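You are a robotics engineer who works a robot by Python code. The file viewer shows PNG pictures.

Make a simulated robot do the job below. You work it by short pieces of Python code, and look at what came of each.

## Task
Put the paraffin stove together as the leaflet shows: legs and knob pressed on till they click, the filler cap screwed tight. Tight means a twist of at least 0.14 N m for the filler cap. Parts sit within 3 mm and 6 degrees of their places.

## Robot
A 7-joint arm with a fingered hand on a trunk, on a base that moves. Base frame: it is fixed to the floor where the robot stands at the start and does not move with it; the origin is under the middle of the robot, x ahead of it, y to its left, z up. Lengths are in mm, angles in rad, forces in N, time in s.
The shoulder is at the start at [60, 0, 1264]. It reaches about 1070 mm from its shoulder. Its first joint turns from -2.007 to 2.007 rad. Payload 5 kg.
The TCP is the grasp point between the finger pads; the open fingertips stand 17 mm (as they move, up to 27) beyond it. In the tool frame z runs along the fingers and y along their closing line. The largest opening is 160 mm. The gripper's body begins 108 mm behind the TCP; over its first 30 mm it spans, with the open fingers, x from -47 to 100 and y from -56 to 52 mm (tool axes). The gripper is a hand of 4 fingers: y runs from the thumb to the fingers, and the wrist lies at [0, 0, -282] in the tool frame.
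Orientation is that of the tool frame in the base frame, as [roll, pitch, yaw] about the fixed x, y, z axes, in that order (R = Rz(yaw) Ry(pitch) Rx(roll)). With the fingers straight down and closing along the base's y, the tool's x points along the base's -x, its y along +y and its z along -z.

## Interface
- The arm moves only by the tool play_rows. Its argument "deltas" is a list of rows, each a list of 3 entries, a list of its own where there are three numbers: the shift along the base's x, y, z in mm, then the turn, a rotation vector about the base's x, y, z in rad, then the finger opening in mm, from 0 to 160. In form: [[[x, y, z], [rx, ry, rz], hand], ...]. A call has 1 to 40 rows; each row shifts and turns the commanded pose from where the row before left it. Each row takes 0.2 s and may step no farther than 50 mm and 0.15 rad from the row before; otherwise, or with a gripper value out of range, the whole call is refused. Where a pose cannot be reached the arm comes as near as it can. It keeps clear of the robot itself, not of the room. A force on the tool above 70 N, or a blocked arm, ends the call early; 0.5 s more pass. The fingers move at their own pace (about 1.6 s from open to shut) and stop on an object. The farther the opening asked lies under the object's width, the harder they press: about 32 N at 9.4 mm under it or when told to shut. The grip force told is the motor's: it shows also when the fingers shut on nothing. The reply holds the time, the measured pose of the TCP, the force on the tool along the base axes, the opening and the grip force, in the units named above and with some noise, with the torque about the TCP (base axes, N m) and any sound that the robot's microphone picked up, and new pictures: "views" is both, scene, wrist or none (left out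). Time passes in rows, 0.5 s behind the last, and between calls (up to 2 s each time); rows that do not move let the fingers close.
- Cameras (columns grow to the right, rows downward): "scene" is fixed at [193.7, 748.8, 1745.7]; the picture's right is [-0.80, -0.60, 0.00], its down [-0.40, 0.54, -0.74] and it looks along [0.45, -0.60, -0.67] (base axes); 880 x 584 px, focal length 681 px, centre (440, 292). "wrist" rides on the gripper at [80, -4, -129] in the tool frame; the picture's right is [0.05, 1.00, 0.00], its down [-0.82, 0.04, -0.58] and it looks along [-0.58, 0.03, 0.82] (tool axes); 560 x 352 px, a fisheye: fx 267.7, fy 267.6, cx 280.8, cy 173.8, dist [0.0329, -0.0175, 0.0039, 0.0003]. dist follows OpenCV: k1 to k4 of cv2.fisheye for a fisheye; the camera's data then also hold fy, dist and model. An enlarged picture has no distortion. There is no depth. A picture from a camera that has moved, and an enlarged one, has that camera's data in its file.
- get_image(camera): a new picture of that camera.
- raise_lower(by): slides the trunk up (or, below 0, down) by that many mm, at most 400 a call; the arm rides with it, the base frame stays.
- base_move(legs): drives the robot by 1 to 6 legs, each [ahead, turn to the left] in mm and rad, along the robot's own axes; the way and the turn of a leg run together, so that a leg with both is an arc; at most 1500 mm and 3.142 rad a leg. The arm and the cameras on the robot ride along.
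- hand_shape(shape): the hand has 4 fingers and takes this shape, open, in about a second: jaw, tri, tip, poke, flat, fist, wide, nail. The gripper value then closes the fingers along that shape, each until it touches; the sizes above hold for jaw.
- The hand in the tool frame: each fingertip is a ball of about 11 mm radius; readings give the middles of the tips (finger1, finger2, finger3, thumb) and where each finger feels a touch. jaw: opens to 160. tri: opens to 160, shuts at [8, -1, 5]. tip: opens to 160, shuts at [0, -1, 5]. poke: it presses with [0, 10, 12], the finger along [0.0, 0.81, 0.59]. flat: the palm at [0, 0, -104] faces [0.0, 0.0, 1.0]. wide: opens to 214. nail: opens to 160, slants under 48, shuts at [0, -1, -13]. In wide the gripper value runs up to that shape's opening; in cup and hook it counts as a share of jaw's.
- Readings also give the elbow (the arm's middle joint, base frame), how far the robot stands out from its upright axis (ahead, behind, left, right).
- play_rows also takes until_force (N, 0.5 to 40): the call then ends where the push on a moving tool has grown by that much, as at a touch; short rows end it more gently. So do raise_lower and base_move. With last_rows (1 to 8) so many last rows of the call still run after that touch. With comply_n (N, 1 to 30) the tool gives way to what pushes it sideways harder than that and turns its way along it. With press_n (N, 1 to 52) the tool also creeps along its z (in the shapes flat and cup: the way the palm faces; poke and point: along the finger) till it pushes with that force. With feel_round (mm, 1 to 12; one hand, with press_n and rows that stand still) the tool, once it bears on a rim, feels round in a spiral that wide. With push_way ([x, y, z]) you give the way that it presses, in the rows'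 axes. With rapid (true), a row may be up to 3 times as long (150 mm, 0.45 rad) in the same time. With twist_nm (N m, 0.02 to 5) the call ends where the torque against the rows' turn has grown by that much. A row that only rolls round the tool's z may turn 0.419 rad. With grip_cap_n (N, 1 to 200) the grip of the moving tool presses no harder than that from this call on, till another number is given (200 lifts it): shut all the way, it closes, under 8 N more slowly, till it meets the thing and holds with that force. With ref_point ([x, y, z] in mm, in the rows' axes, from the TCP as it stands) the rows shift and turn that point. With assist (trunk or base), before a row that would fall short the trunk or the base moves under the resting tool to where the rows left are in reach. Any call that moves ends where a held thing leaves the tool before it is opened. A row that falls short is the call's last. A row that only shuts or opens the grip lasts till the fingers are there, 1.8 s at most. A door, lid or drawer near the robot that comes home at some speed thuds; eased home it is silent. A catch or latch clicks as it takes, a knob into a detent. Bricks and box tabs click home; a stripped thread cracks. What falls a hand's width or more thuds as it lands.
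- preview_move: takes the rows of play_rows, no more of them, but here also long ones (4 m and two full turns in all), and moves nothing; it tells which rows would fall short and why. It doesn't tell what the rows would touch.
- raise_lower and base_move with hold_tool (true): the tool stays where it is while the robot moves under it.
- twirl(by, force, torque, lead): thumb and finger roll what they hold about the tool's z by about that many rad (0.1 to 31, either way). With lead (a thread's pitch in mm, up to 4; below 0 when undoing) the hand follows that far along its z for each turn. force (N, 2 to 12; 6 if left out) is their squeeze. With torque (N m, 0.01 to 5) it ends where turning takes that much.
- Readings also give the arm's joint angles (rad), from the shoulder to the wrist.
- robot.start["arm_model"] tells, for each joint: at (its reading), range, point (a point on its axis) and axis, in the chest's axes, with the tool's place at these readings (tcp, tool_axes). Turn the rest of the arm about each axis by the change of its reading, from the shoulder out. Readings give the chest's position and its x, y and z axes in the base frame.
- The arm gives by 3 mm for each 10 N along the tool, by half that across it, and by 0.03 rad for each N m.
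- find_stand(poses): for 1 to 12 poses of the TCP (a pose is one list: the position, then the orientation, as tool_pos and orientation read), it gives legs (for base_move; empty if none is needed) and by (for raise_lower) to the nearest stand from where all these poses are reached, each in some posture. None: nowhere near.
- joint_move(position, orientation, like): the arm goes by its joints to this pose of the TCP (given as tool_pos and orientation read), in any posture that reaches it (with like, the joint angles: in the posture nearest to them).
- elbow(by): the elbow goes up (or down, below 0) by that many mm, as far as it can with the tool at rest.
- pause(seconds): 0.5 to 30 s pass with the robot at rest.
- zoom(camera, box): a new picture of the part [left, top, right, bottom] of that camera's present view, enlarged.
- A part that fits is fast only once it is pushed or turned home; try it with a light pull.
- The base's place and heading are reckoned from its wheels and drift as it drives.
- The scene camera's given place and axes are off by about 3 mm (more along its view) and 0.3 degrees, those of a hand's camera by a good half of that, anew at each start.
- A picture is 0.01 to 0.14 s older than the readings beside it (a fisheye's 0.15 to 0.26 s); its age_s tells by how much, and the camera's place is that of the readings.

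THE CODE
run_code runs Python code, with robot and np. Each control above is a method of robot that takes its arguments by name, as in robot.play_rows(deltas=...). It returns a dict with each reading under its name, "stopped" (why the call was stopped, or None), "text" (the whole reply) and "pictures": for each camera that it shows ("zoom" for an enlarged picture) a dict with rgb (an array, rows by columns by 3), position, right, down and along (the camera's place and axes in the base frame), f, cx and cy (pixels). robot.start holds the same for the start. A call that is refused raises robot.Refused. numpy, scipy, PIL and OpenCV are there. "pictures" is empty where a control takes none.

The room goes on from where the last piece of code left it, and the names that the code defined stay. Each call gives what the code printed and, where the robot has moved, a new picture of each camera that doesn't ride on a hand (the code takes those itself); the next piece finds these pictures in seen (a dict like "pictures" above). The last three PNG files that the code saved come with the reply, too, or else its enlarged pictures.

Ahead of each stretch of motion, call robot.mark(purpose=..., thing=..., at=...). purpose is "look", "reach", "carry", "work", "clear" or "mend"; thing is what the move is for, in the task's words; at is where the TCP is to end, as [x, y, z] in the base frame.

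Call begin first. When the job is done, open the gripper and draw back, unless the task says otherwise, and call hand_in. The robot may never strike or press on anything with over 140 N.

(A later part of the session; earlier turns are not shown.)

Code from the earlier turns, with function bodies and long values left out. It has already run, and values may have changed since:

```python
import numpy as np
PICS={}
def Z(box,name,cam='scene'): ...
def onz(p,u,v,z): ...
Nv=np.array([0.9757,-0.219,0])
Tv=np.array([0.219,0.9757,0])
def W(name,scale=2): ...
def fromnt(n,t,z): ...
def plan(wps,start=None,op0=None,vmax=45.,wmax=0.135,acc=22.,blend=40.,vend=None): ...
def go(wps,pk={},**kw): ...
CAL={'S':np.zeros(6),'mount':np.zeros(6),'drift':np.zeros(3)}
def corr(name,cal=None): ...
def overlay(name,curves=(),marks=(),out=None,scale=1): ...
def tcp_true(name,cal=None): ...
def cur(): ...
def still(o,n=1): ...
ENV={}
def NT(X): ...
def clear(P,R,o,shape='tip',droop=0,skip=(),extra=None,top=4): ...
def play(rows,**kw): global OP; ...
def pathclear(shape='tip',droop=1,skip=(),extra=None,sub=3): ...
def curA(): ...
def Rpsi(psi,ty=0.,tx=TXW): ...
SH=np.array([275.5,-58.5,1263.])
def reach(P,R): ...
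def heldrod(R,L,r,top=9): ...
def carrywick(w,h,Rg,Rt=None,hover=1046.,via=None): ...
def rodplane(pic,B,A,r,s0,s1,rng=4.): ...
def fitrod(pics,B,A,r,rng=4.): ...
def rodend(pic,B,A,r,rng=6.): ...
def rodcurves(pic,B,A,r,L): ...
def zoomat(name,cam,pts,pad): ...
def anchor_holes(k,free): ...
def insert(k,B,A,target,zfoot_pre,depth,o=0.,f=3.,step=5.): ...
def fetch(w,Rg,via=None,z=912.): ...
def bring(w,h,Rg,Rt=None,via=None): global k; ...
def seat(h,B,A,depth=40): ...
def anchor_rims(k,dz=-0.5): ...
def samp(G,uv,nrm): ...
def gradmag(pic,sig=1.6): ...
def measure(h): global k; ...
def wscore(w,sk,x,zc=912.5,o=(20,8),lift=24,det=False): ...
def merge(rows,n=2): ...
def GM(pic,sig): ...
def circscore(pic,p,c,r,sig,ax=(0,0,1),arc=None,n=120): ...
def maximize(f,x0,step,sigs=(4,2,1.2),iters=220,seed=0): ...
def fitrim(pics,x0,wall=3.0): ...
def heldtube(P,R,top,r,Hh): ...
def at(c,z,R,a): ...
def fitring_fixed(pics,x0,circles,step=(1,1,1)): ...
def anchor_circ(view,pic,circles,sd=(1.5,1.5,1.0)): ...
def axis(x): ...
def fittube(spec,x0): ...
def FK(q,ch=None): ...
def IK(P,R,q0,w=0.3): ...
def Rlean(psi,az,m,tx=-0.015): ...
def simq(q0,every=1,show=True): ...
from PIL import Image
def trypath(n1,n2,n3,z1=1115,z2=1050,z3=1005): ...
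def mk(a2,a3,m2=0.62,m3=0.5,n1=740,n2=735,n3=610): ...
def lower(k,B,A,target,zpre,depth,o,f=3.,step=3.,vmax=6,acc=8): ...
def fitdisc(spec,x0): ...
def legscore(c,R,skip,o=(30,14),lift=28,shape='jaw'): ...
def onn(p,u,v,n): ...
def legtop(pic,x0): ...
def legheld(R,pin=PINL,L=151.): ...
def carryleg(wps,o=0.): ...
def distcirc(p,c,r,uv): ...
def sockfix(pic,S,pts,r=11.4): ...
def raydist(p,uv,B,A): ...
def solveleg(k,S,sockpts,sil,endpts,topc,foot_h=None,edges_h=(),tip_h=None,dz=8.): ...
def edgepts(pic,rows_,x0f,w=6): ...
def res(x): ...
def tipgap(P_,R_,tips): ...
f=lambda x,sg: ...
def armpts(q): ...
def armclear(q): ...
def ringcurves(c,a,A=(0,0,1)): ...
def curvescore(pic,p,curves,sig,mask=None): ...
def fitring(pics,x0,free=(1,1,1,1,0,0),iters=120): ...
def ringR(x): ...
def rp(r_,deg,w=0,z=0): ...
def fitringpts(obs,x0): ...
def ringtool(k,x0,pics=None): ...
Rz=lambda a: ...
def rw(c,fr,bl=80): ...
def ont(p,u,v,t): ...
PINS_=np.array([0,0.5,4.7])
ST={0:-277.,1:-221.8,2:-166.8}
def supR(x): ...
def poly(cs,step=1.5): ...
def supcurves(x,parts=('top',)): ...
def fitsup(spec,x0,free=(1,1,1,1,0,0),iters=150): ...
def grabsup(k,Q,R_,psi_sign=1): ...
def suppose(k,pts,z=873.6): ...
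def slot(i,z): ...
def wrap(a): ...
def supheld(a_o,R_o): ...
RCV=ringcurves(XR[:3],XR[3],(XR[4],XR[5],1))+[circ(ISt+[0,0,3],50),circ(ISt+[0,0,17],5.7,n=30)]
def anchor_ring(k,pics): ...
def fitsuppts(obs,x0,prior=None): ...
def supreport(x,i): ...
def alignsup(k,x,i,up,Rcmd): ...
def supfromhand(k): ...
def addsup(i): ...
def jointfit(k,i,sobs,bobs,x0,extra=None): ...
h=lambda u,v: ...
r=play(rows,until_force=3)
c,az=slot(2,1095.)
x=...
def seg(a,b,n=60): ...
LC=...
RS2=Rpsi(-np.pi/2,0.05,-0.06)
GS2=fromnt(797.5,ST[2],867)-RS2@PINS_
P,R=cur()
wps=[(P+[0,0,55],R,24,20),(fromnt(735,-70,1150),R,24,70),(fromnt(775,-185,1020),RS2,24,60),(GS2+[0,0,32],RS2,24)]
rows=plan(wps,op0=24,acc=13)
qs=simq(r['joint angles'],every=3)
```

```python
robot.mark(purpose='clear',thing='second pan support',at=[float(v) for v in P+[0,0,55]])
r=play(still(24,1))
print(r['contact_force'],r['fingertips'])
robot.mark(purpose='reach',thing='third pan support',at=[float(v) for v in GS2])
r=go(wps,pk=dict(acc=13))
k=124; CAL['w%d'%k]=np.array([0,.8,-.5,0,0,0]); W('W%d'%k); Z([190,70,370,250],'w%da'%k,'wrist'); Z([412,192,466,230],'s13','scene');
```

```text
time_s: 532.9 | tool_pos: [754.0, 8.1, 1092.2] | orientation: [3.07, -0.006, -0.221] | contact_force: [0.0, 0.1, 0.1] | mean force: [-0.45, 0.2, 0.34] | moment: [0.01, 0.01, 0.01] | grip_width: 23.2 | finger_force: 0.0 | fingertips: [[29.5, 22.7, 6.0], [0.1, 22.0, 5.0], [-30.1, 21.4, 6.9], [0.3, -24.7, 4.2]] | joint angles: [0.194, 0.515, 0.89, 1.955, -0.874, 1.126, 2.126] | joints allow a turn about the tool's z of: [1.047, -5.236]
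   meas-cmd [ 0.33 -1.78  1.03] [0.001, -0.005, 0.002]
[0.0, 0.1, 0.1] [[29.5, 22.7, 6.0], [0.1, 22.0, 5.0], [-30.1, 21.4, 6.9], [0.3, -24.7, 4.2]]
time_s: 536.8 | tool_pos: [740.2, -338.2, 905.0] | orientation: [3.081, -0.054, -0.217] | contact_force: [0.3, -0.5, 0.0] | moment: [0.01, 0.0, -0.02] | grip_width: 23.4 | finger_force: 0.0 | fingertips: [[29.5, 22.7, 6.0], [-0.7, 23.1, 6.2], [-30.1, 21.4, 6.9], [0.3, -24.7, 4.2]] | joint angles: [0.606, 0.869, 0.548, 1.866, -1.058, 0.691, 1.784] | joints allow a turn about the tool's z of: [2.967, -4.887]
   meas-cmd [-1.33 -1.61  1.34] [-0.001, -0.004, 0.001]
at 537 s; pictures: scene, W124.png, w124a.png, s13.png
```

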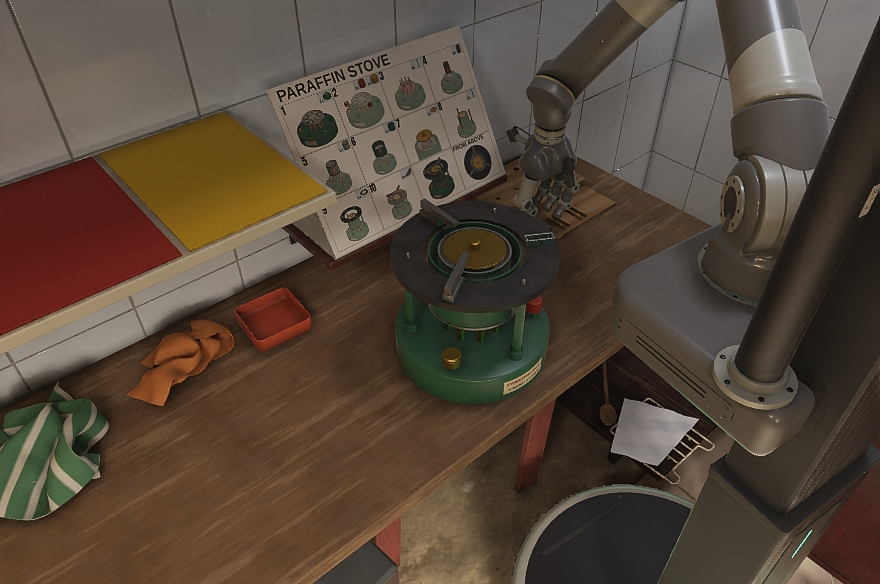

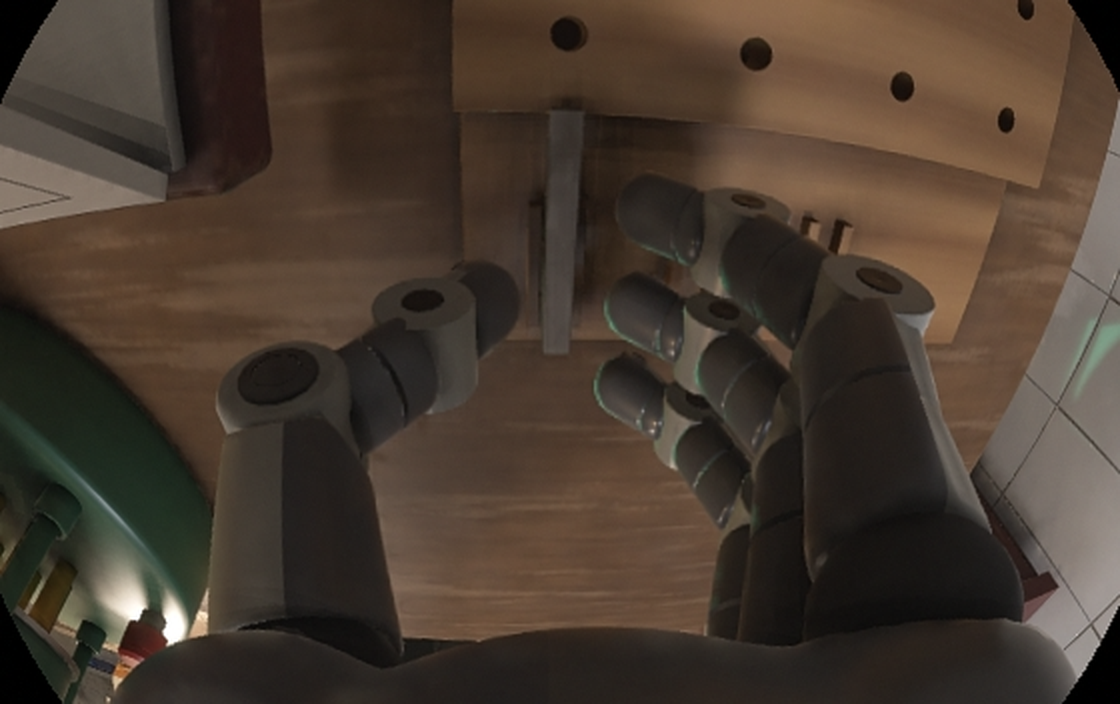

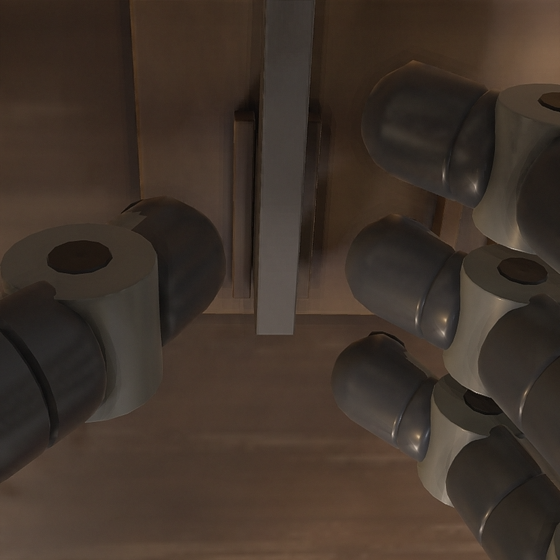

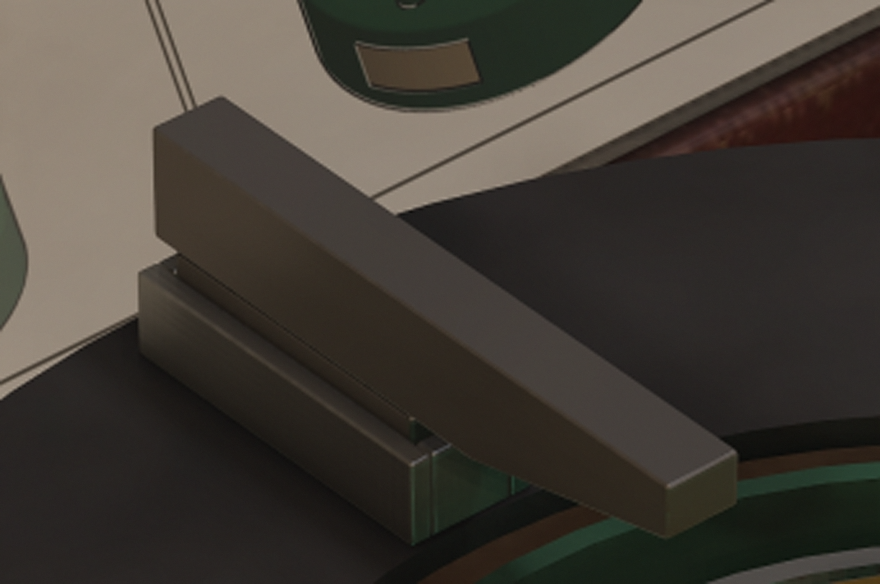

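```python
Z([200,40,360,200],'w124a','wrist'); Z([490,110,600,230],'s14','scene');
```

```text
at 537 s; pictures: w124a.png, s14.png
```

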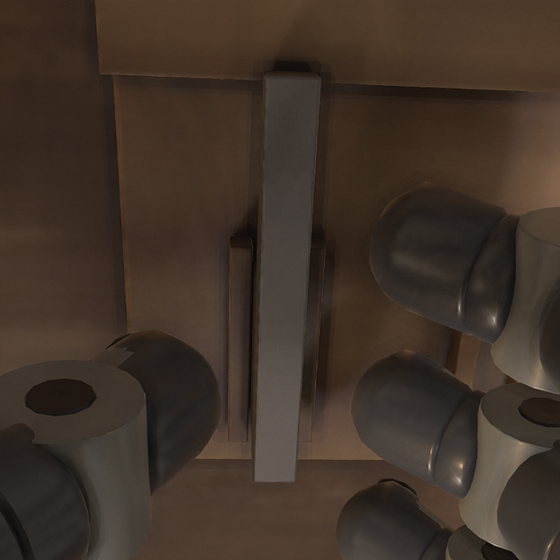

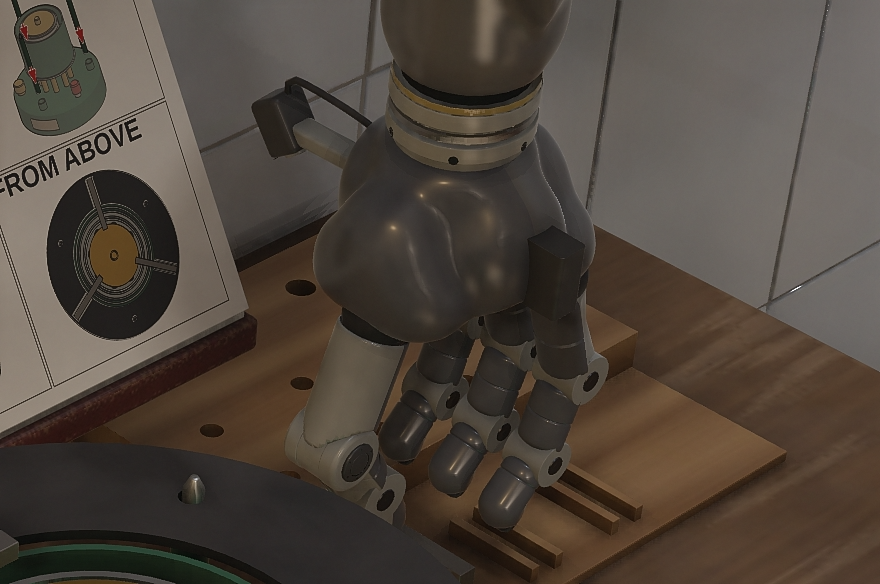

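```python
pts=[(255,481),(295,482),(264,74),(321,76)]
p=corr('w124a'); Q=NT(np.array([onz(p,*q,873.6) for q in pts]))[:,:2]; print(Q.round(1))
XS2=suppose(124,pts); print(XS2)
L=np.linalg.norm(Q[2:].mean(0)-Q[:2].mean(0))
if abs(L-86)<2.5 and abs(Q[:,1].mean()-ST[2])<3.5 and abs(Q[:2,0].mean()-763)<4:
    r=grabsup(124,Q,RS2)
    k=125; CAL['w%d'%k]=np.array([0,.8,-.5,0,0,0]); W('W%d'%k); Z([190,50,370,230],'w%da'%k,'wrist');
```

```text
[[ 761.2 -162.7]
 [ 761.  -172. ]
 [ 847.1 -161.6]
 [ 847.2 -171.8]]
length 86.0
[ 729.49 -335.05  873.6    -0.21    0.      0.  ]
time_s: 538.7 | tool_pos: [742.2, -339.1, 870.9] | orientation: [3.081, -0.053, -0.209] | contact_force: [0.3, 0.4, -0.1] | moment: [0.0, -0.01, -0.02] | grip_width: 23.1 | finger_force: 0.0 | fingertips: [[29.2, 21.9, 5.9], [-0.7, 23.1, 6.2], [-30.1, 21.4, 6.9], [0.3, -24.7, 4.2]] | joint angles: [0.567, 0.932, 0.501, 1.836, -1.082, 0.642, 1.82] | joints allow a turn about the tool's z of: [2.967, -4.887]
   meas-cmd [ 1.08 -2.33 -1.06] [-0.001, -0.003, 0.002]
time_s: 540.5 | tool_pos: [742.2, -339.6, 870.8] | orientation: [3.081, -0.053, -0.209] | contact_force: [0.1, -1.4, -0.5] | mean force: [0.01, -0.12, 0.19] | moment: [-0.02, 0.0, -0.03] | grip_width: 7.2 | finger_force: 12.4 | fingertips: [[29.8, 12.9, 5.9], [-0.2, 13.4, 5.9], [-30.3, 13.0, 5.9], [-0.6, -16.6, 3.2]] | touch: [[30.0, 5.0, 6.0], [0.4, 3.4, 5.4], [-29.9, 3.5, 6.0], [-0.2, -5.7, 3.9]] | joint angles: [0.567, 0.932, 0.501, 1.836, -1.082, 0.642, 1.82] | joints allow a turn about the tool's z of: [2.967, -4.887]
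   meas-cmd [ 1.08 -2.83 -1.16] [-0.001, -0.003, 0.002]
[[30.0, 5.0, 6.0], [0.4, 3.4, 5.4], [-29.9, 3.5, 6.0], [-0.2, -5.7, 3.9]]
at 541 s; pictures: scene, W125.png, w125a.png
```

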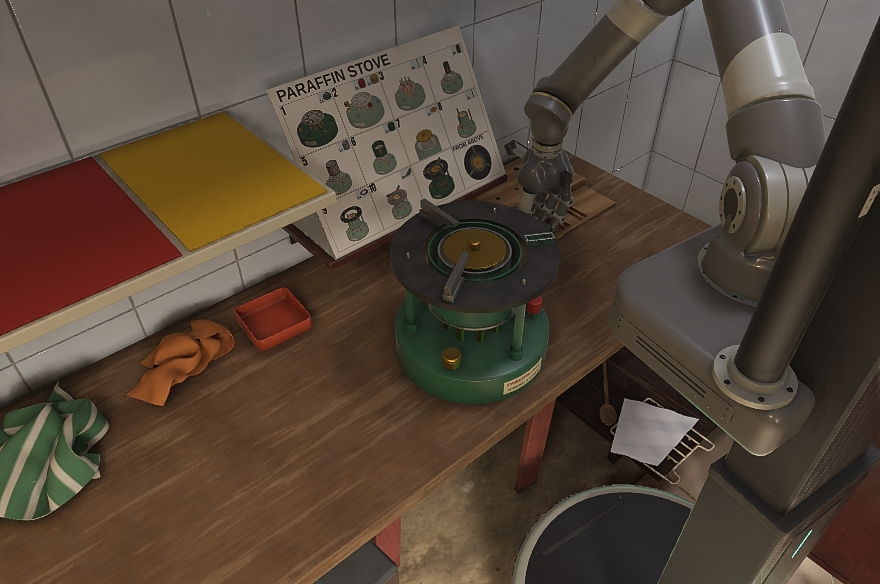

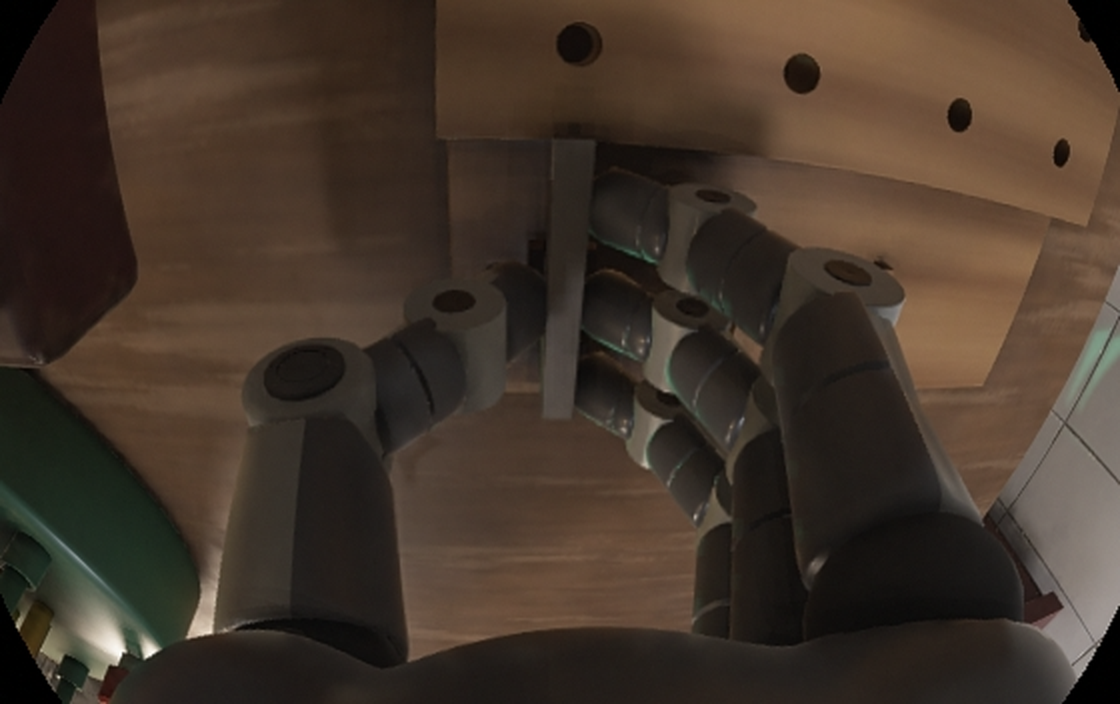

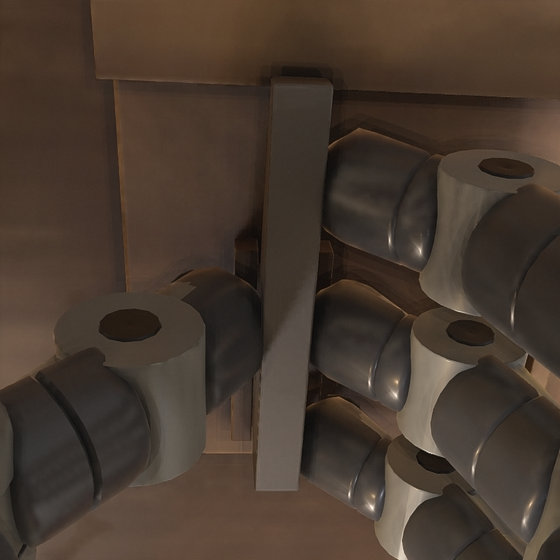

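```python
Z([264,56,310,90],'w125b','wrist')
obs=[('w125a',(272,83),(62,5,0),1),('w125a',(333.5,85),(62,-5,0),1),('w125a',(256,490),(-24,5,0),1),('w125a',(298.5,490.5),(-24,-5,0),1)]
x=fitsuppts(obs,XS2,prior=lambda x:np.r_[(x[2]-873.6)/.7,x[4]/.005,x[5]/.01]); print(x.round(3))
Pt,Rt=tcp_true('W125'); a_o=Rt.T@(x[:3]-Pt); R_o=Rt.T@supR(x); print(a_o,R_o.round(3))
overlay('w125b',supcurves(x,('top','L','tabL')),scale=2)
ENV.pop('sup2',None)
c,az=slot(1,1112.); Rh=Rz(az)@R_o.T; Ph=c-Rh@a_o; print(Ph,NT(Ph[None]),reach(Ph,Rh))
def supheld(a_o,R_o): return np.array([np.r_[a_o+R_o@[x_,0,z_],5] for x_ in np.linspace(-19,57,12) for z_ in((-5,-14,-23) if x_<17 else (-5,))])
P,R=cur()
wps=[(P+[0,0,32],R,0,12),(P+fromnt(-40,-12,120),R,0,50),(fromnt(660,-70,1150),Rpsi(-0.85,0.05,-0.06),0,70),(Ph+[0,0,35],Rh,0,25),(Ph,Rh,0)]
rows=plan(wps,acc=12); print(len(rows)); print(pathclear('jaw',0,skip=('rail2','lowtray','block','table'),extra=supheld(a_o,R_o)))
print(clear(Ph-[0,0,17],Rh,24,'jaw',0,top=6))
qs=simq(r['joint angles'],every=3); print([armclear(q) for q in qs[::3]])
```

```text
[ 0.4 -0.2 -0.5  0.5 -0.9 -0.1  0.9 -0.5  0.9  0.2 -0. ]
[ 728.93 -333.75  874.24   -0.22    0.     -0.  ]
[-12.66   0.47  -3.48] [[ 1.    0.01  0.05]
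 [ 0.   -1.    0.06]
 [ 0.05 -0.06 -1.  ]]
[ 597.85  -37.18 1109.17] [[ 591.47   94.65 1109.17]] 326.5702827760832
17
[(6.5, 17, 'box1_0', 'held'), (6.5, 17, 'box1_1', 'held'), (6.5, 17, 'box1_2', 'held'), (10.7, 1, 'shelf', 'palm'), (11.3, 1, 'leaflet', 'palm')]
[(4.7, 'box1_2', 'f3tip'), (5.5, 'box1_0', 'f2tip'), (7.7, 'ringS', 'f3tip'), (8.4, 'box1_1', 'f2tip'), (14.1, 'casingS', 'f1tip'), (14.4, 'outerS', 'f1tip')]
3 [0.63, 0.82, 0.57, 1.89, -1.03, 0.71, 1.74] 0.0 520
6 [0.84, 0.56, 0.78, 2.08, -0.89, 0.8, 1.46] 0.0 464
9 [1.17, 0.29, 1.17, 2.23, -0.64, 0.89, 0.93] 0.0 414
12 [1.11, -0.25, 1.12, 2.36, 0.06, 0.97, 0.13] 0.0 368
15 [0.74, -0.31, 1.05, 2.45, 0.13, 0.93, 0.18] 0.0 336
[(80, 'leaflet'), (140, 'leaflet'), (237, 'leaflet'), (260, 'ringS'), (260, 'ringS'), (254, 'box1_0')]
at 541 s; pictures: w125b.png, w125b_o.png
```

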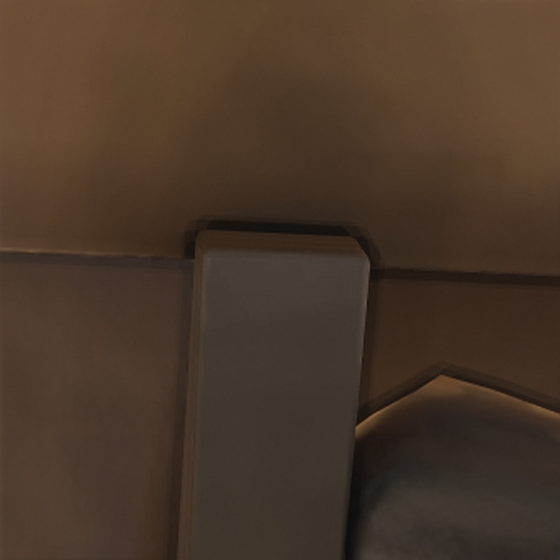

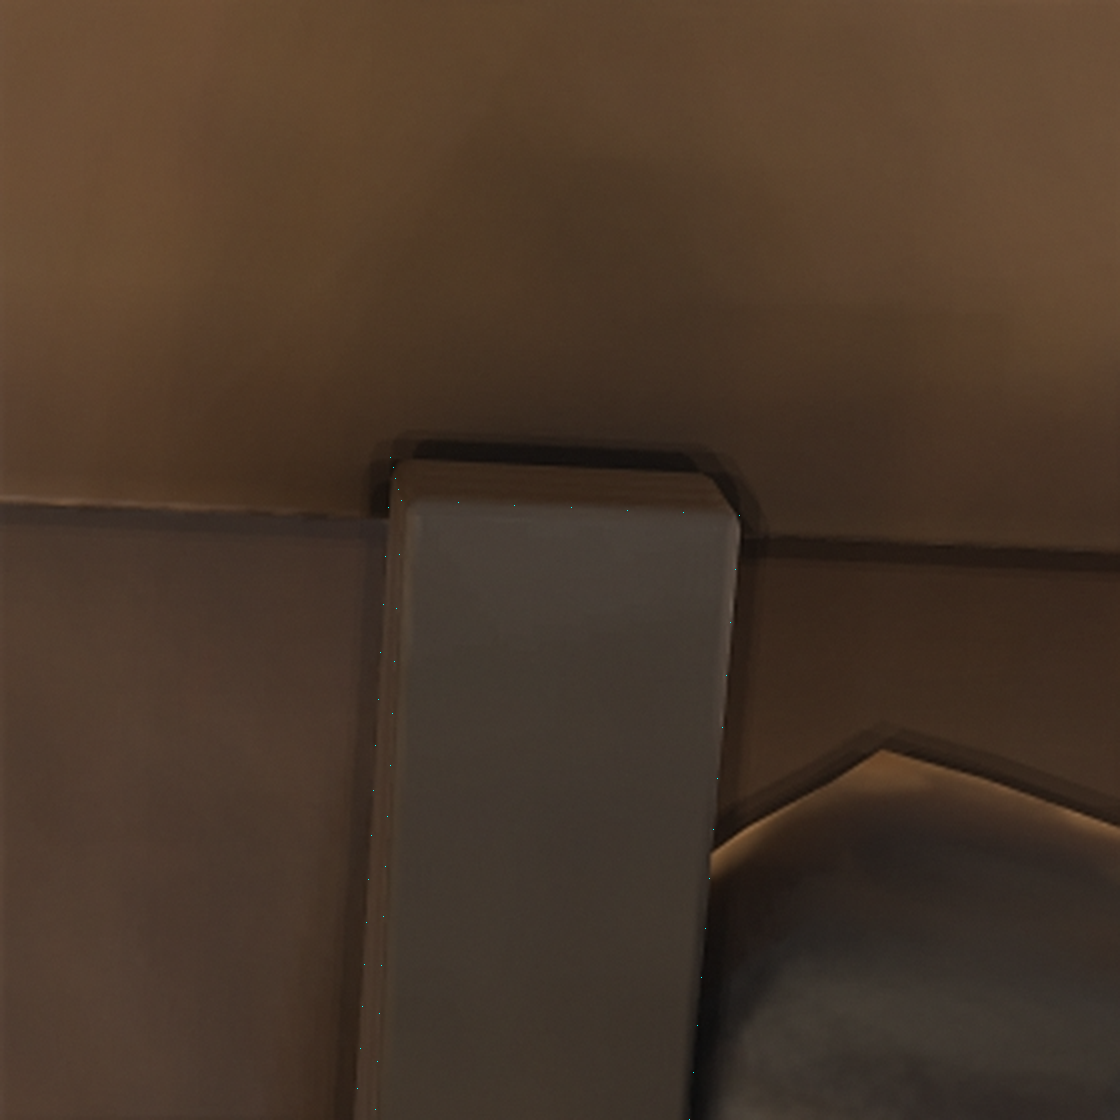

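```python
rows=plan(wps,acc=12)
pv=robot.preview_move(deltas=rows+[[[0,0,-10],[0,0,0],0],[[0,0,-9],[0,0,0],0],[[-3,-3,0],[0,0,0],0]])
print(pv['text'])
print(reach(Ph-[0,0,17],Rh),SH)
for j in robot.start['arm_model']['joints'] if isinstance(robot.start['arm_model'],dict) and 'joints' in robot.start['arm_model'] else []: print(j['range'])
```

```text
every row is in reach
fingertips at the last pose, as now bent (base frame): [[626.0, -29.0, 1087.0], [606.0, -51.0, 1085.0], [586.0, -73.0, 1083.0], [584.0, -31.0, 1085.0]]
320.32730607520756 [ 275.5  -58.5 1263. ]
at 541 s; pictures: scene
```

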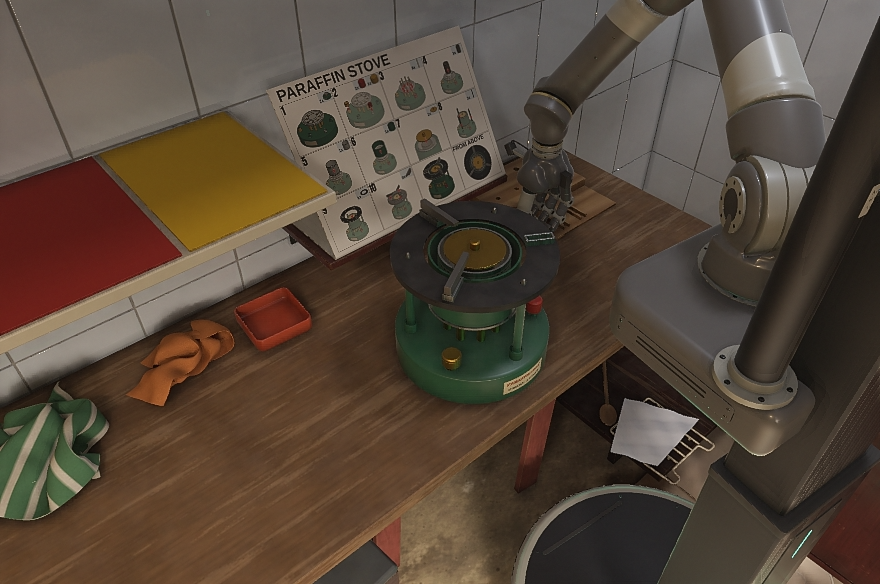

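```python
am=robot.start['arm_model']; print(type(am), am.keys() if isinstance(am,dict) else len(am))
print(str(am)[:1500])
q,e=IK(Ph-[0,0,17],Rh,qs[-1],w=3); print(q.round(3),e)
pv=robot.preview_move(deltas=rows+[[[0,0,-10],[0,0,0],0],[[0,0,-9],[0,0,0],0]]+[[[-5,0,0],[0,0,0],0]]*8)
print(pv['text'])
```

```text
<class 'dict'> dict_keys(['at', 'range', 'point', 'axis', 'slides', 'tcp', 'tool_axes'])
{'at': [0.73321, 0.59725, -0.70686, 1.37933, -0.06999, 1.55491, 2.79968], 'range': [[-1.95477, 1.95477], [-0.31416, 2.70526], [-2.56563, 2.56563], [0.03491, 2.56563], [-2.86234, 2.86234], [-2.86234, 2.86234], [-3.00197, 3.00197]], 'point': [[60.0, 0.1, -99.9], [60.0, 0.2, 0.1], [108.5, -43.5, 96.0], [222.9, -181.1, 303.1], [252.9, -309.5, 305.4], [282.7, -565.8, 235.3], [282.7, -565.7, 165.3]], 'axis': [[0.0, -0.0001, -1.0], [0.6693, 0.743, -0.0001], [0.4178, -0.3763, 0.827], [0.9079, 0.2056, -0.3652], [0.1116, -0.9585, -0.2623], [0.8156, -0.2899, -0.5008], [-0.0007, 0.0002, -1.0]], 'slides': [False, False, False, False, False, False, False], 'tcp': [282.5, -565.7, -46.4], 'tool_axes': [[-1.0, -0.0005, 0.0007], [-0.0005, 1.0, 0.0002], [-0.0007, 0.0002, -1.0]]}
[ 0.88 -0.18  1.25  2.5   0.09  0.74  0.34] 0.023381806447787312
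would fall short: row 25, 27 (row 25: joint 4 at its end (1 is at the shoulder); short by 5.0 mm and 0.0 rad; the last pose is in reach with the trunk moved by -50.0 mm; with assist the robot looks for a place from which the rows are in reach)
fingertips at the last pose, as now bent (base frame): [[589.0, -26.0, 1087.0], [569.0, -48.0, 1085.0], [549.0, -70.0, 1083.0], [547.0, -28.0, 1085.0]]
at 541 s; pictures: scene
```

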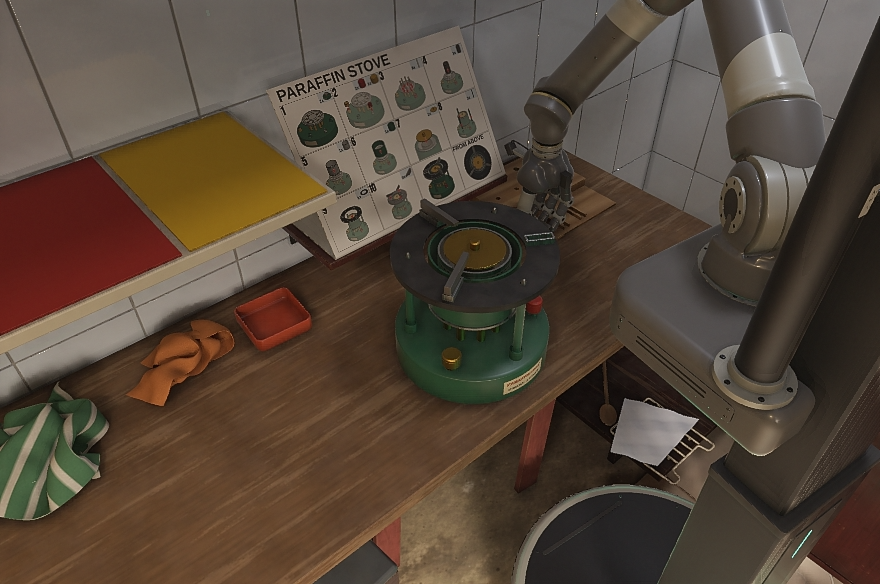

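```python
robot.mark(purpose='carry',thing='third pan support, into its slot in the top ring',at=[float(Ph[0]),float(Ph[1]),1092.])
r=go(wps,pk=dict(acc=11,vmax=38))
k=126; CAL['w%d'%k]=np.array([0,.8,-.5,0,0,0]); W('W%d'%k); Z([190,50,370,230],'w%da'%k,'wrist'); Z([140,20,420,300],'w%dc'%k,'wrist'); Z([500,212,566,256],'s15','scene');
```

```text
time_s: 545.6 | tool_pos: [598.3, -40.2, 1109.7] | orientation: [3.086, -0.057, 0.826] | contact_force: [-0.7, -1.1, -1.2] | moment: [-0.04, 0.01, 0.01] | grip_width: 7.2 | finger_force: 13.0 | fingertips: [[29.8, 12.9, 5.9], [-0.2, 13.4, 5.9], [-30.3, 13.0, 5.9], [-0.6, -16.6, 3.2]] | touch: [[29.9, 3.9, 5.9], [-0.1, 4.3, 5.1], [-29.7, 4.0, 5.7], [0.1, -5.5, 4.1]] | joint angles: [1.459, 0.257, 1.963, 2.478, -0.593, 0.834, 0.962] | joints allow a turn about the tool's z of: [2.269, -4.363]
   meas-cmd [ 0.45 -3.02  0.53] [0.006, -0.0, -0.001]
at 546 s; pictures: scene, w126a.png, w126c.png, s15.png
```

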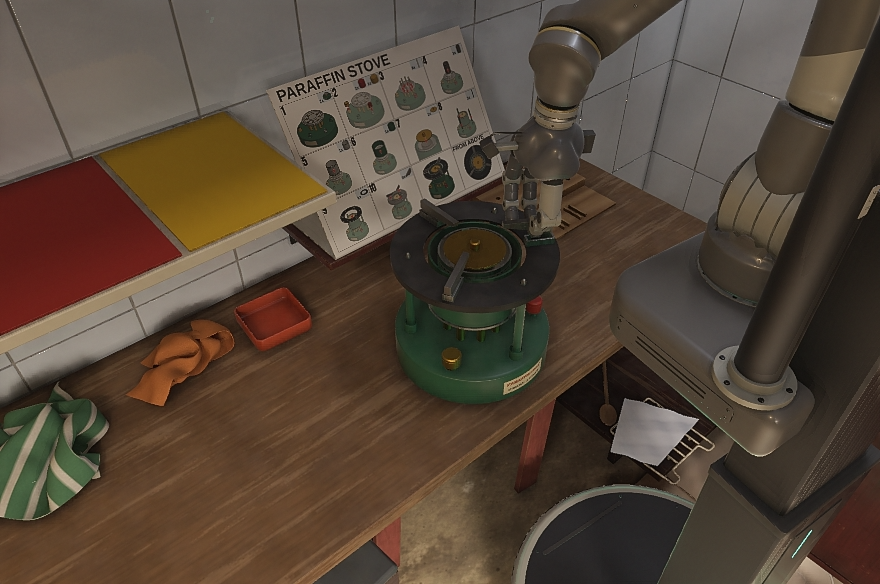

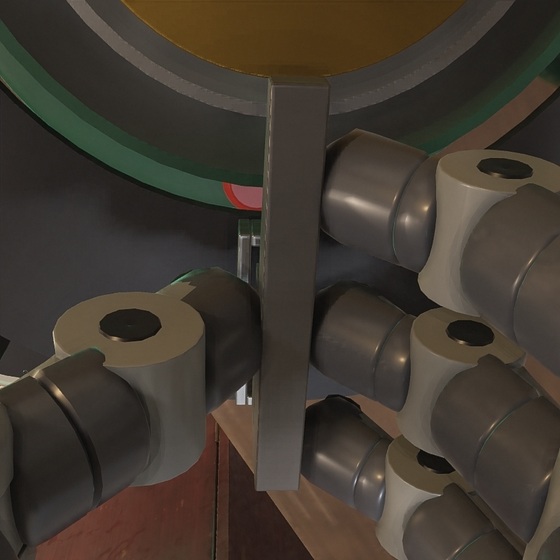

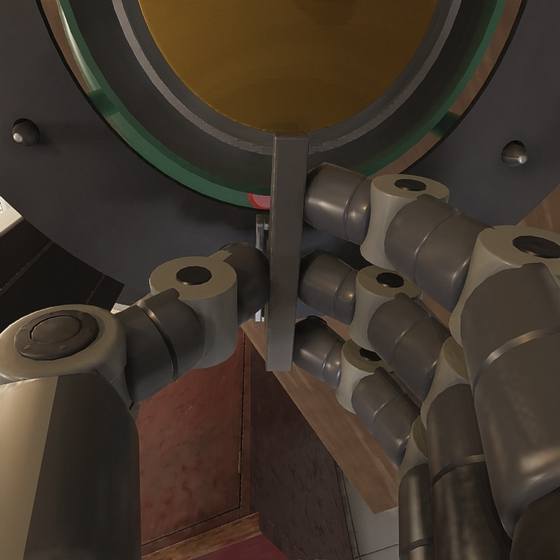

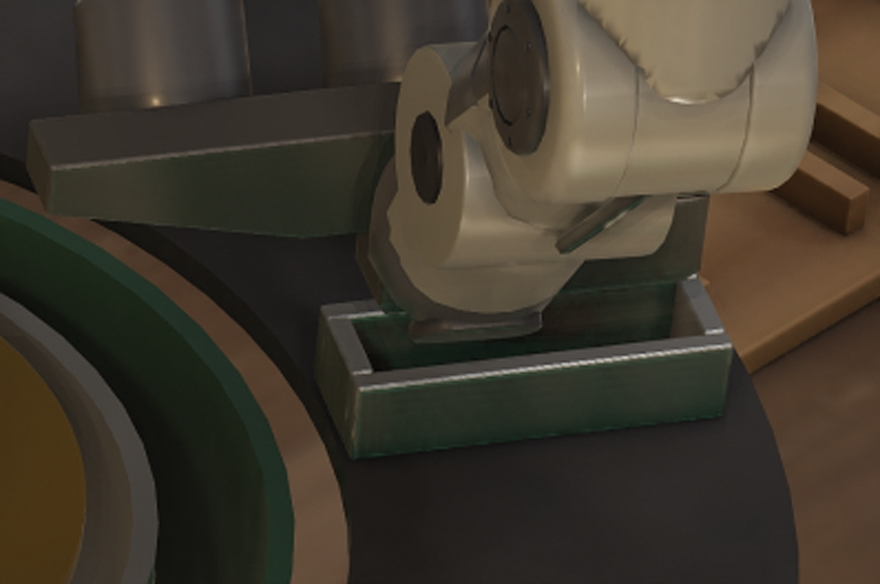

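```python
Z([256,105,296,145],'w126b','wrist'); Z([252,165,302,215],'w126d','wrist'); Z([264,56,310,90],'w126e','wrist')
anchor_ring(126,['w126a','w126c'])
x=supfromhand(126); supreport(x,1)
CV=list(RCV)+supcurves(x,('top','L','tabL'))
ims=[]
for n_ in('w126b','w126d','w126e'):
    overlay(n_,CV); ims.append(np.array(Image.open(n_+'_o.png')))
Image.fromarray(np.hstack(ims)).save('trip.png')
overlay('w126a',CV,scale=2); overlay('s15',CV,scale=2)
```

```text
anchor [ 1.42  0.76  1.77 -0.  ] 0.182
tab bottom (along, across, up) [0.67 0.44 8.3 ] yaw -0.005 pitch -0.004 roll 0.005
at 546 s; pictures: trip.png, w126a_o.png, s15_o.png
```

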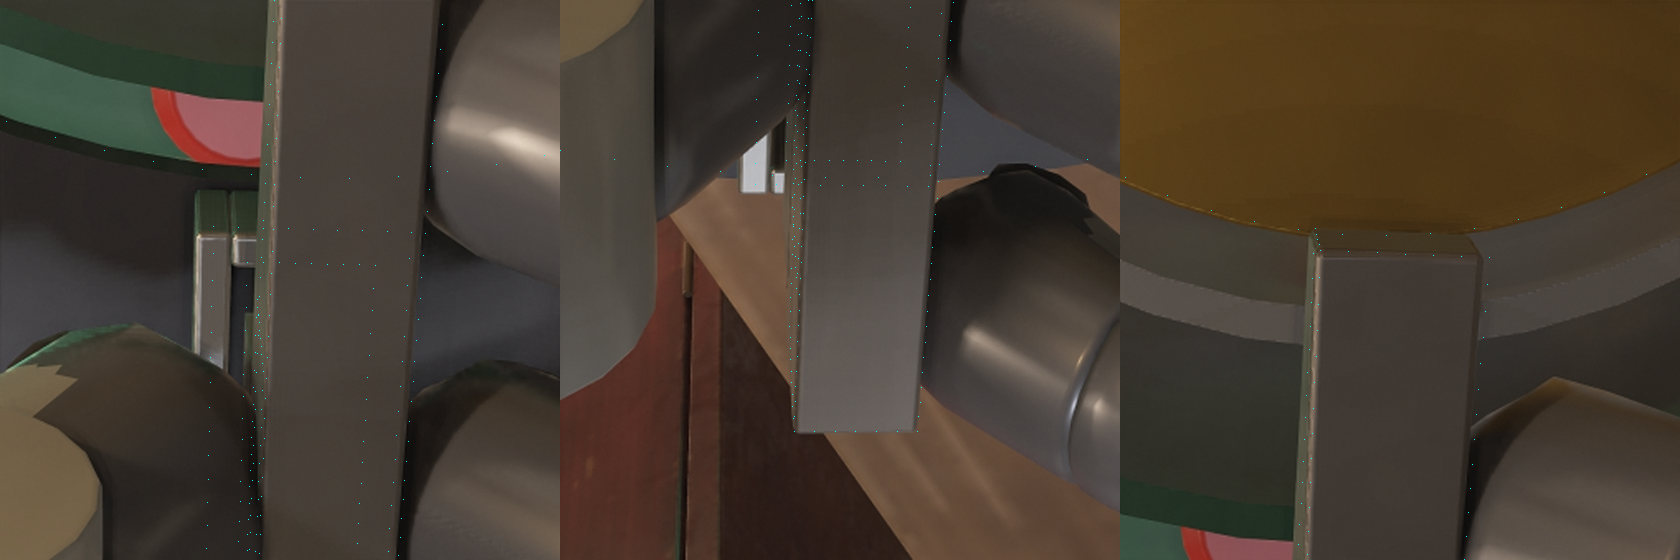

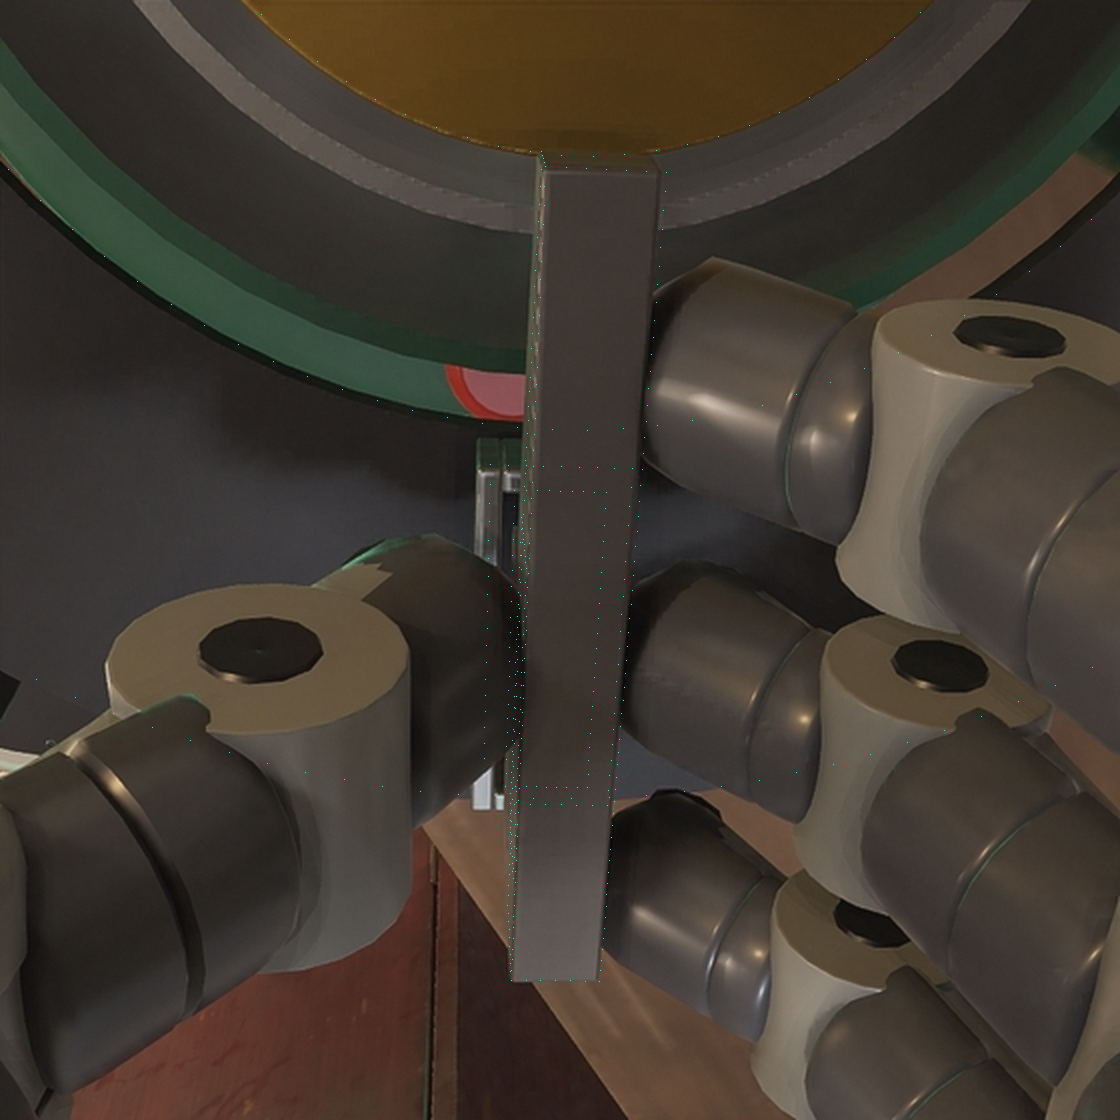

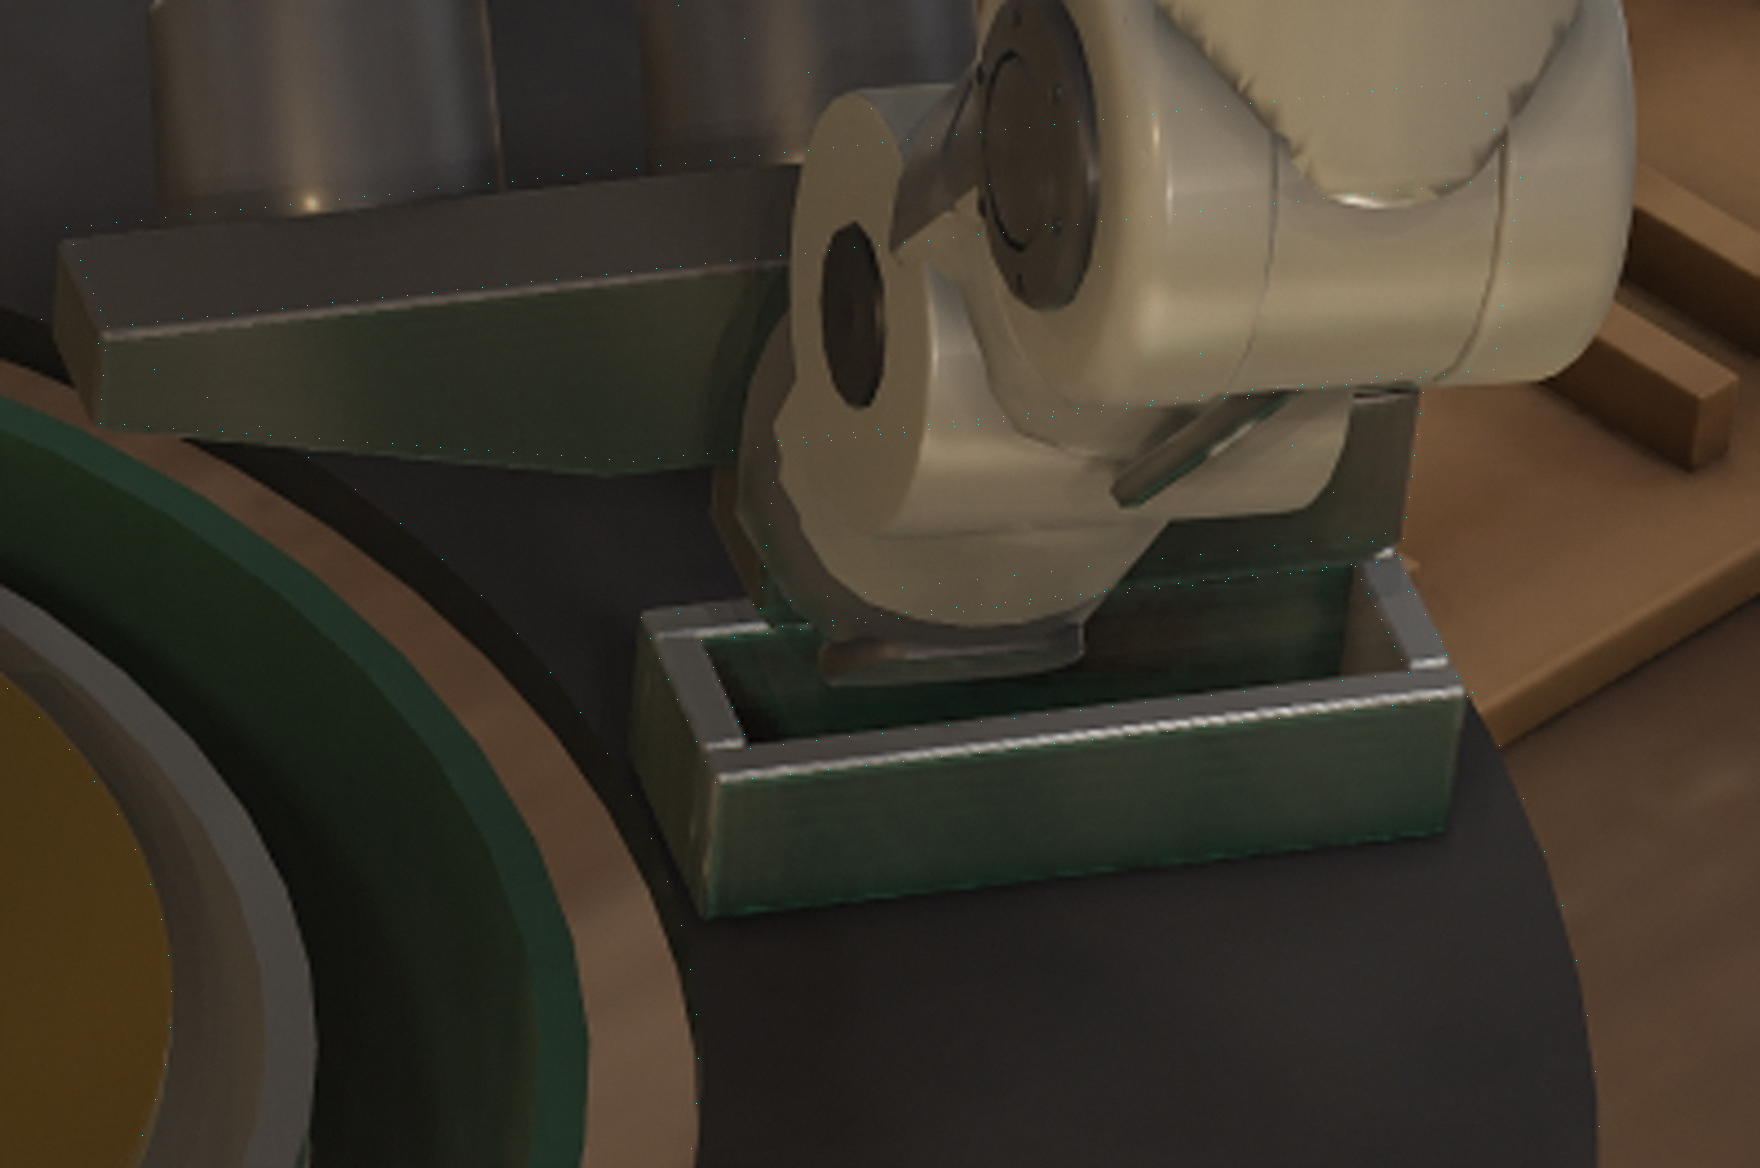

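```python
sobs=[('w126e',(195,255),(62,5,0),2),('w126e',(363,257),(62,-5,0),2),('w126e',(189,229),(62,5,-7),3),('w126e',(349,234),(62,-5,-7),3),('w126d',(235,432),(-24,5,0),2),('w126d',(358,432),(-24,-5,0),2),('w126b',(245,313),(19.6,4.7,-28),3),
 ('s15',h(102,339),(62,5,0),1.5),('s15',h(61,240),(62,-5,0),1.5),('s15',h(99,427),(62,5,-7),2.5),('s15',h(1420,396),(-20,5,-14),2),('s15',h(1403,556),(-19.6,4.7,-28),3)]
bobs=[('w126d',(179,193),(-23.5,8.4,0),2),('w126d',(210,171),(-20.5,5.4,0),2),('w126b',(194,233),(23.5,8.4,0),2),('w126b',(194,190),(23.5,8.4,-10),3),('w126b',(231,267),(20.5,5.4,0),2),
 ('s15',h(718,783),(23.5,8.4,0),1.5),('s15',h(1467,694),(-23.5,8.4,0),1.5),('s15',h(642,610),(23.5,-8.4,0),1.5),('s15',h(706,919),(23.5,8.4,-10),2.5),('s15',h(1447,833),(-23.5,8.4,-10),2.5)]
x=jointfit(126,1,sobs,bobs,x)
```

```text
[ 0.  -1.4  0.4  0.7 -0.4  0.7 -0.1  1.  -0.3  0.5 -0.1 -0.3  0.3 -2.2  0.6 -0.7  0.4  0.3 -0.3  1.5  0.9 -3.  -1.9  2.7 -0.2  0.6  0.5 -1.6  0.3
  0.1  0.1  0.8 -0.4  0.8 -0.6 -0.2  0.5  0.3 -0.3  1.7 -0.7 -1.2  0.7 -1.5  1.  -0.9 -1.5 -0.2 -0.2  0.5]
cal [ 2.38 -0.16  0.24 -0.   -0.05  0.15]
tab bottom (along, across, up) [ 0.39 -0.43  6.76] yaw -0.001 pitch -0.003 roll 0.024
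at 546 s; pictures: none, as the robot has not moved
```

```python
sobs[6]=('w126b',(245,313),(20,5,-25.8),3); sobs[11]=('s15',h(1403,553),(-20,5,-25.8),2)
x=jointfit(126,1,sobs,bobs,x)
```

```text
[-0.1 -1.4  0.6  0.7 -0.4  0.3  0.2  0.7 -0.3 -0.  -0.  -0.8 -0.3 -0.9  1.  -0.7  0.8  0.2 -0.3  1.5  0.5 -1.2 -0.7 -0.3 -0.2  1.3  0.6 -1.   0.2
  0.1 -0.   0.7 -0.5  0.8 -0.9 -0.2  0.2  0.4 -0.5  1.7 -0.8 -1.1  0.5 -1.4 -0.1 -0.  -0.6 -0.3 -0.1  0.6]
cal [ 2.31 -0.32 -0.33 -0.01 -0.02  0.19]
tab bottom (along, across, up) [ 0.47 -0.48  6.36] yaw -0.002 pitch -0.009 roll 0.022
at 546 s; pictures: none, as the robot has not moved
```

```python
x2=x.copy(); c,az=slot(1,1077.); x2[4]=-0.005; x2[5]=0.013; x2[3]=az-0.002
x2[:3]=c+Rz(az)@[0.47,-0.5,6.6]-supR(x2)@[0,0,-28]; supreport(x2,1)
r,a_o,R_o=alignsup(126,x2,1,1.0,cur()[1])
k=127; CAL['w%d'%k]=CAL['w126'].copy(); W('W%d'%k); Z([256,105,296,145],'w127b','wrist'); Z([252,165,302,215],'w127d','wrist'); Z([264,56,310,90],'w127e','wrist'); Z([500,212,566,256],'s16','scene')
Image.fromarray(np.hstack([PICS[n_]['rgb'] for n_ in('w127b','w127d','w127e')])).save('trip.png')
Image.fromarray(PICS['s16']['rgb']).resize((1760,1168),Image.LANCZOS).save('s16x.png')
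```

```text
tab bottom (along, across, up) [ 0.47 -0.5   6.6 ] yaw -0.002 pitch -0.005 roll 0.013
time_s: 546.7 | tool_pos: [598.4, -38.7, 1104.0] | orientation: [3.07, -0.054, 0.833] | contact_force: [-0.1, -1.2, -0.3] | moment: [0.0, 0.02, 0.0] | grip_width: 6.8 | finger_force: 12.0 | fingertips: [[29.8, 12.9, 5.9], [-0.2, 13.4, 5.9], [-30.3, 13.0, 5.9], [-0.6, -16.6, 3.2]] | touch: [[30.2, 4.9, 5.7], [0.1, 4.4, 5.1], [-29.6, 4.1, 5.9], [0.0, -5.6, 3.4]] | joint angles: [1.452, 0.236, 1.963, 2.491, -0.593, 0.803, 0.979] | joints allow a turn about the tool's z of: [2.269, -4.363]
   meas-cmd [ 0.35 -1.21  1.24] [0.005, -0.004, 0.003]
at 547 s; pictures: scene, s16.png, trip.png, s16x.png
```

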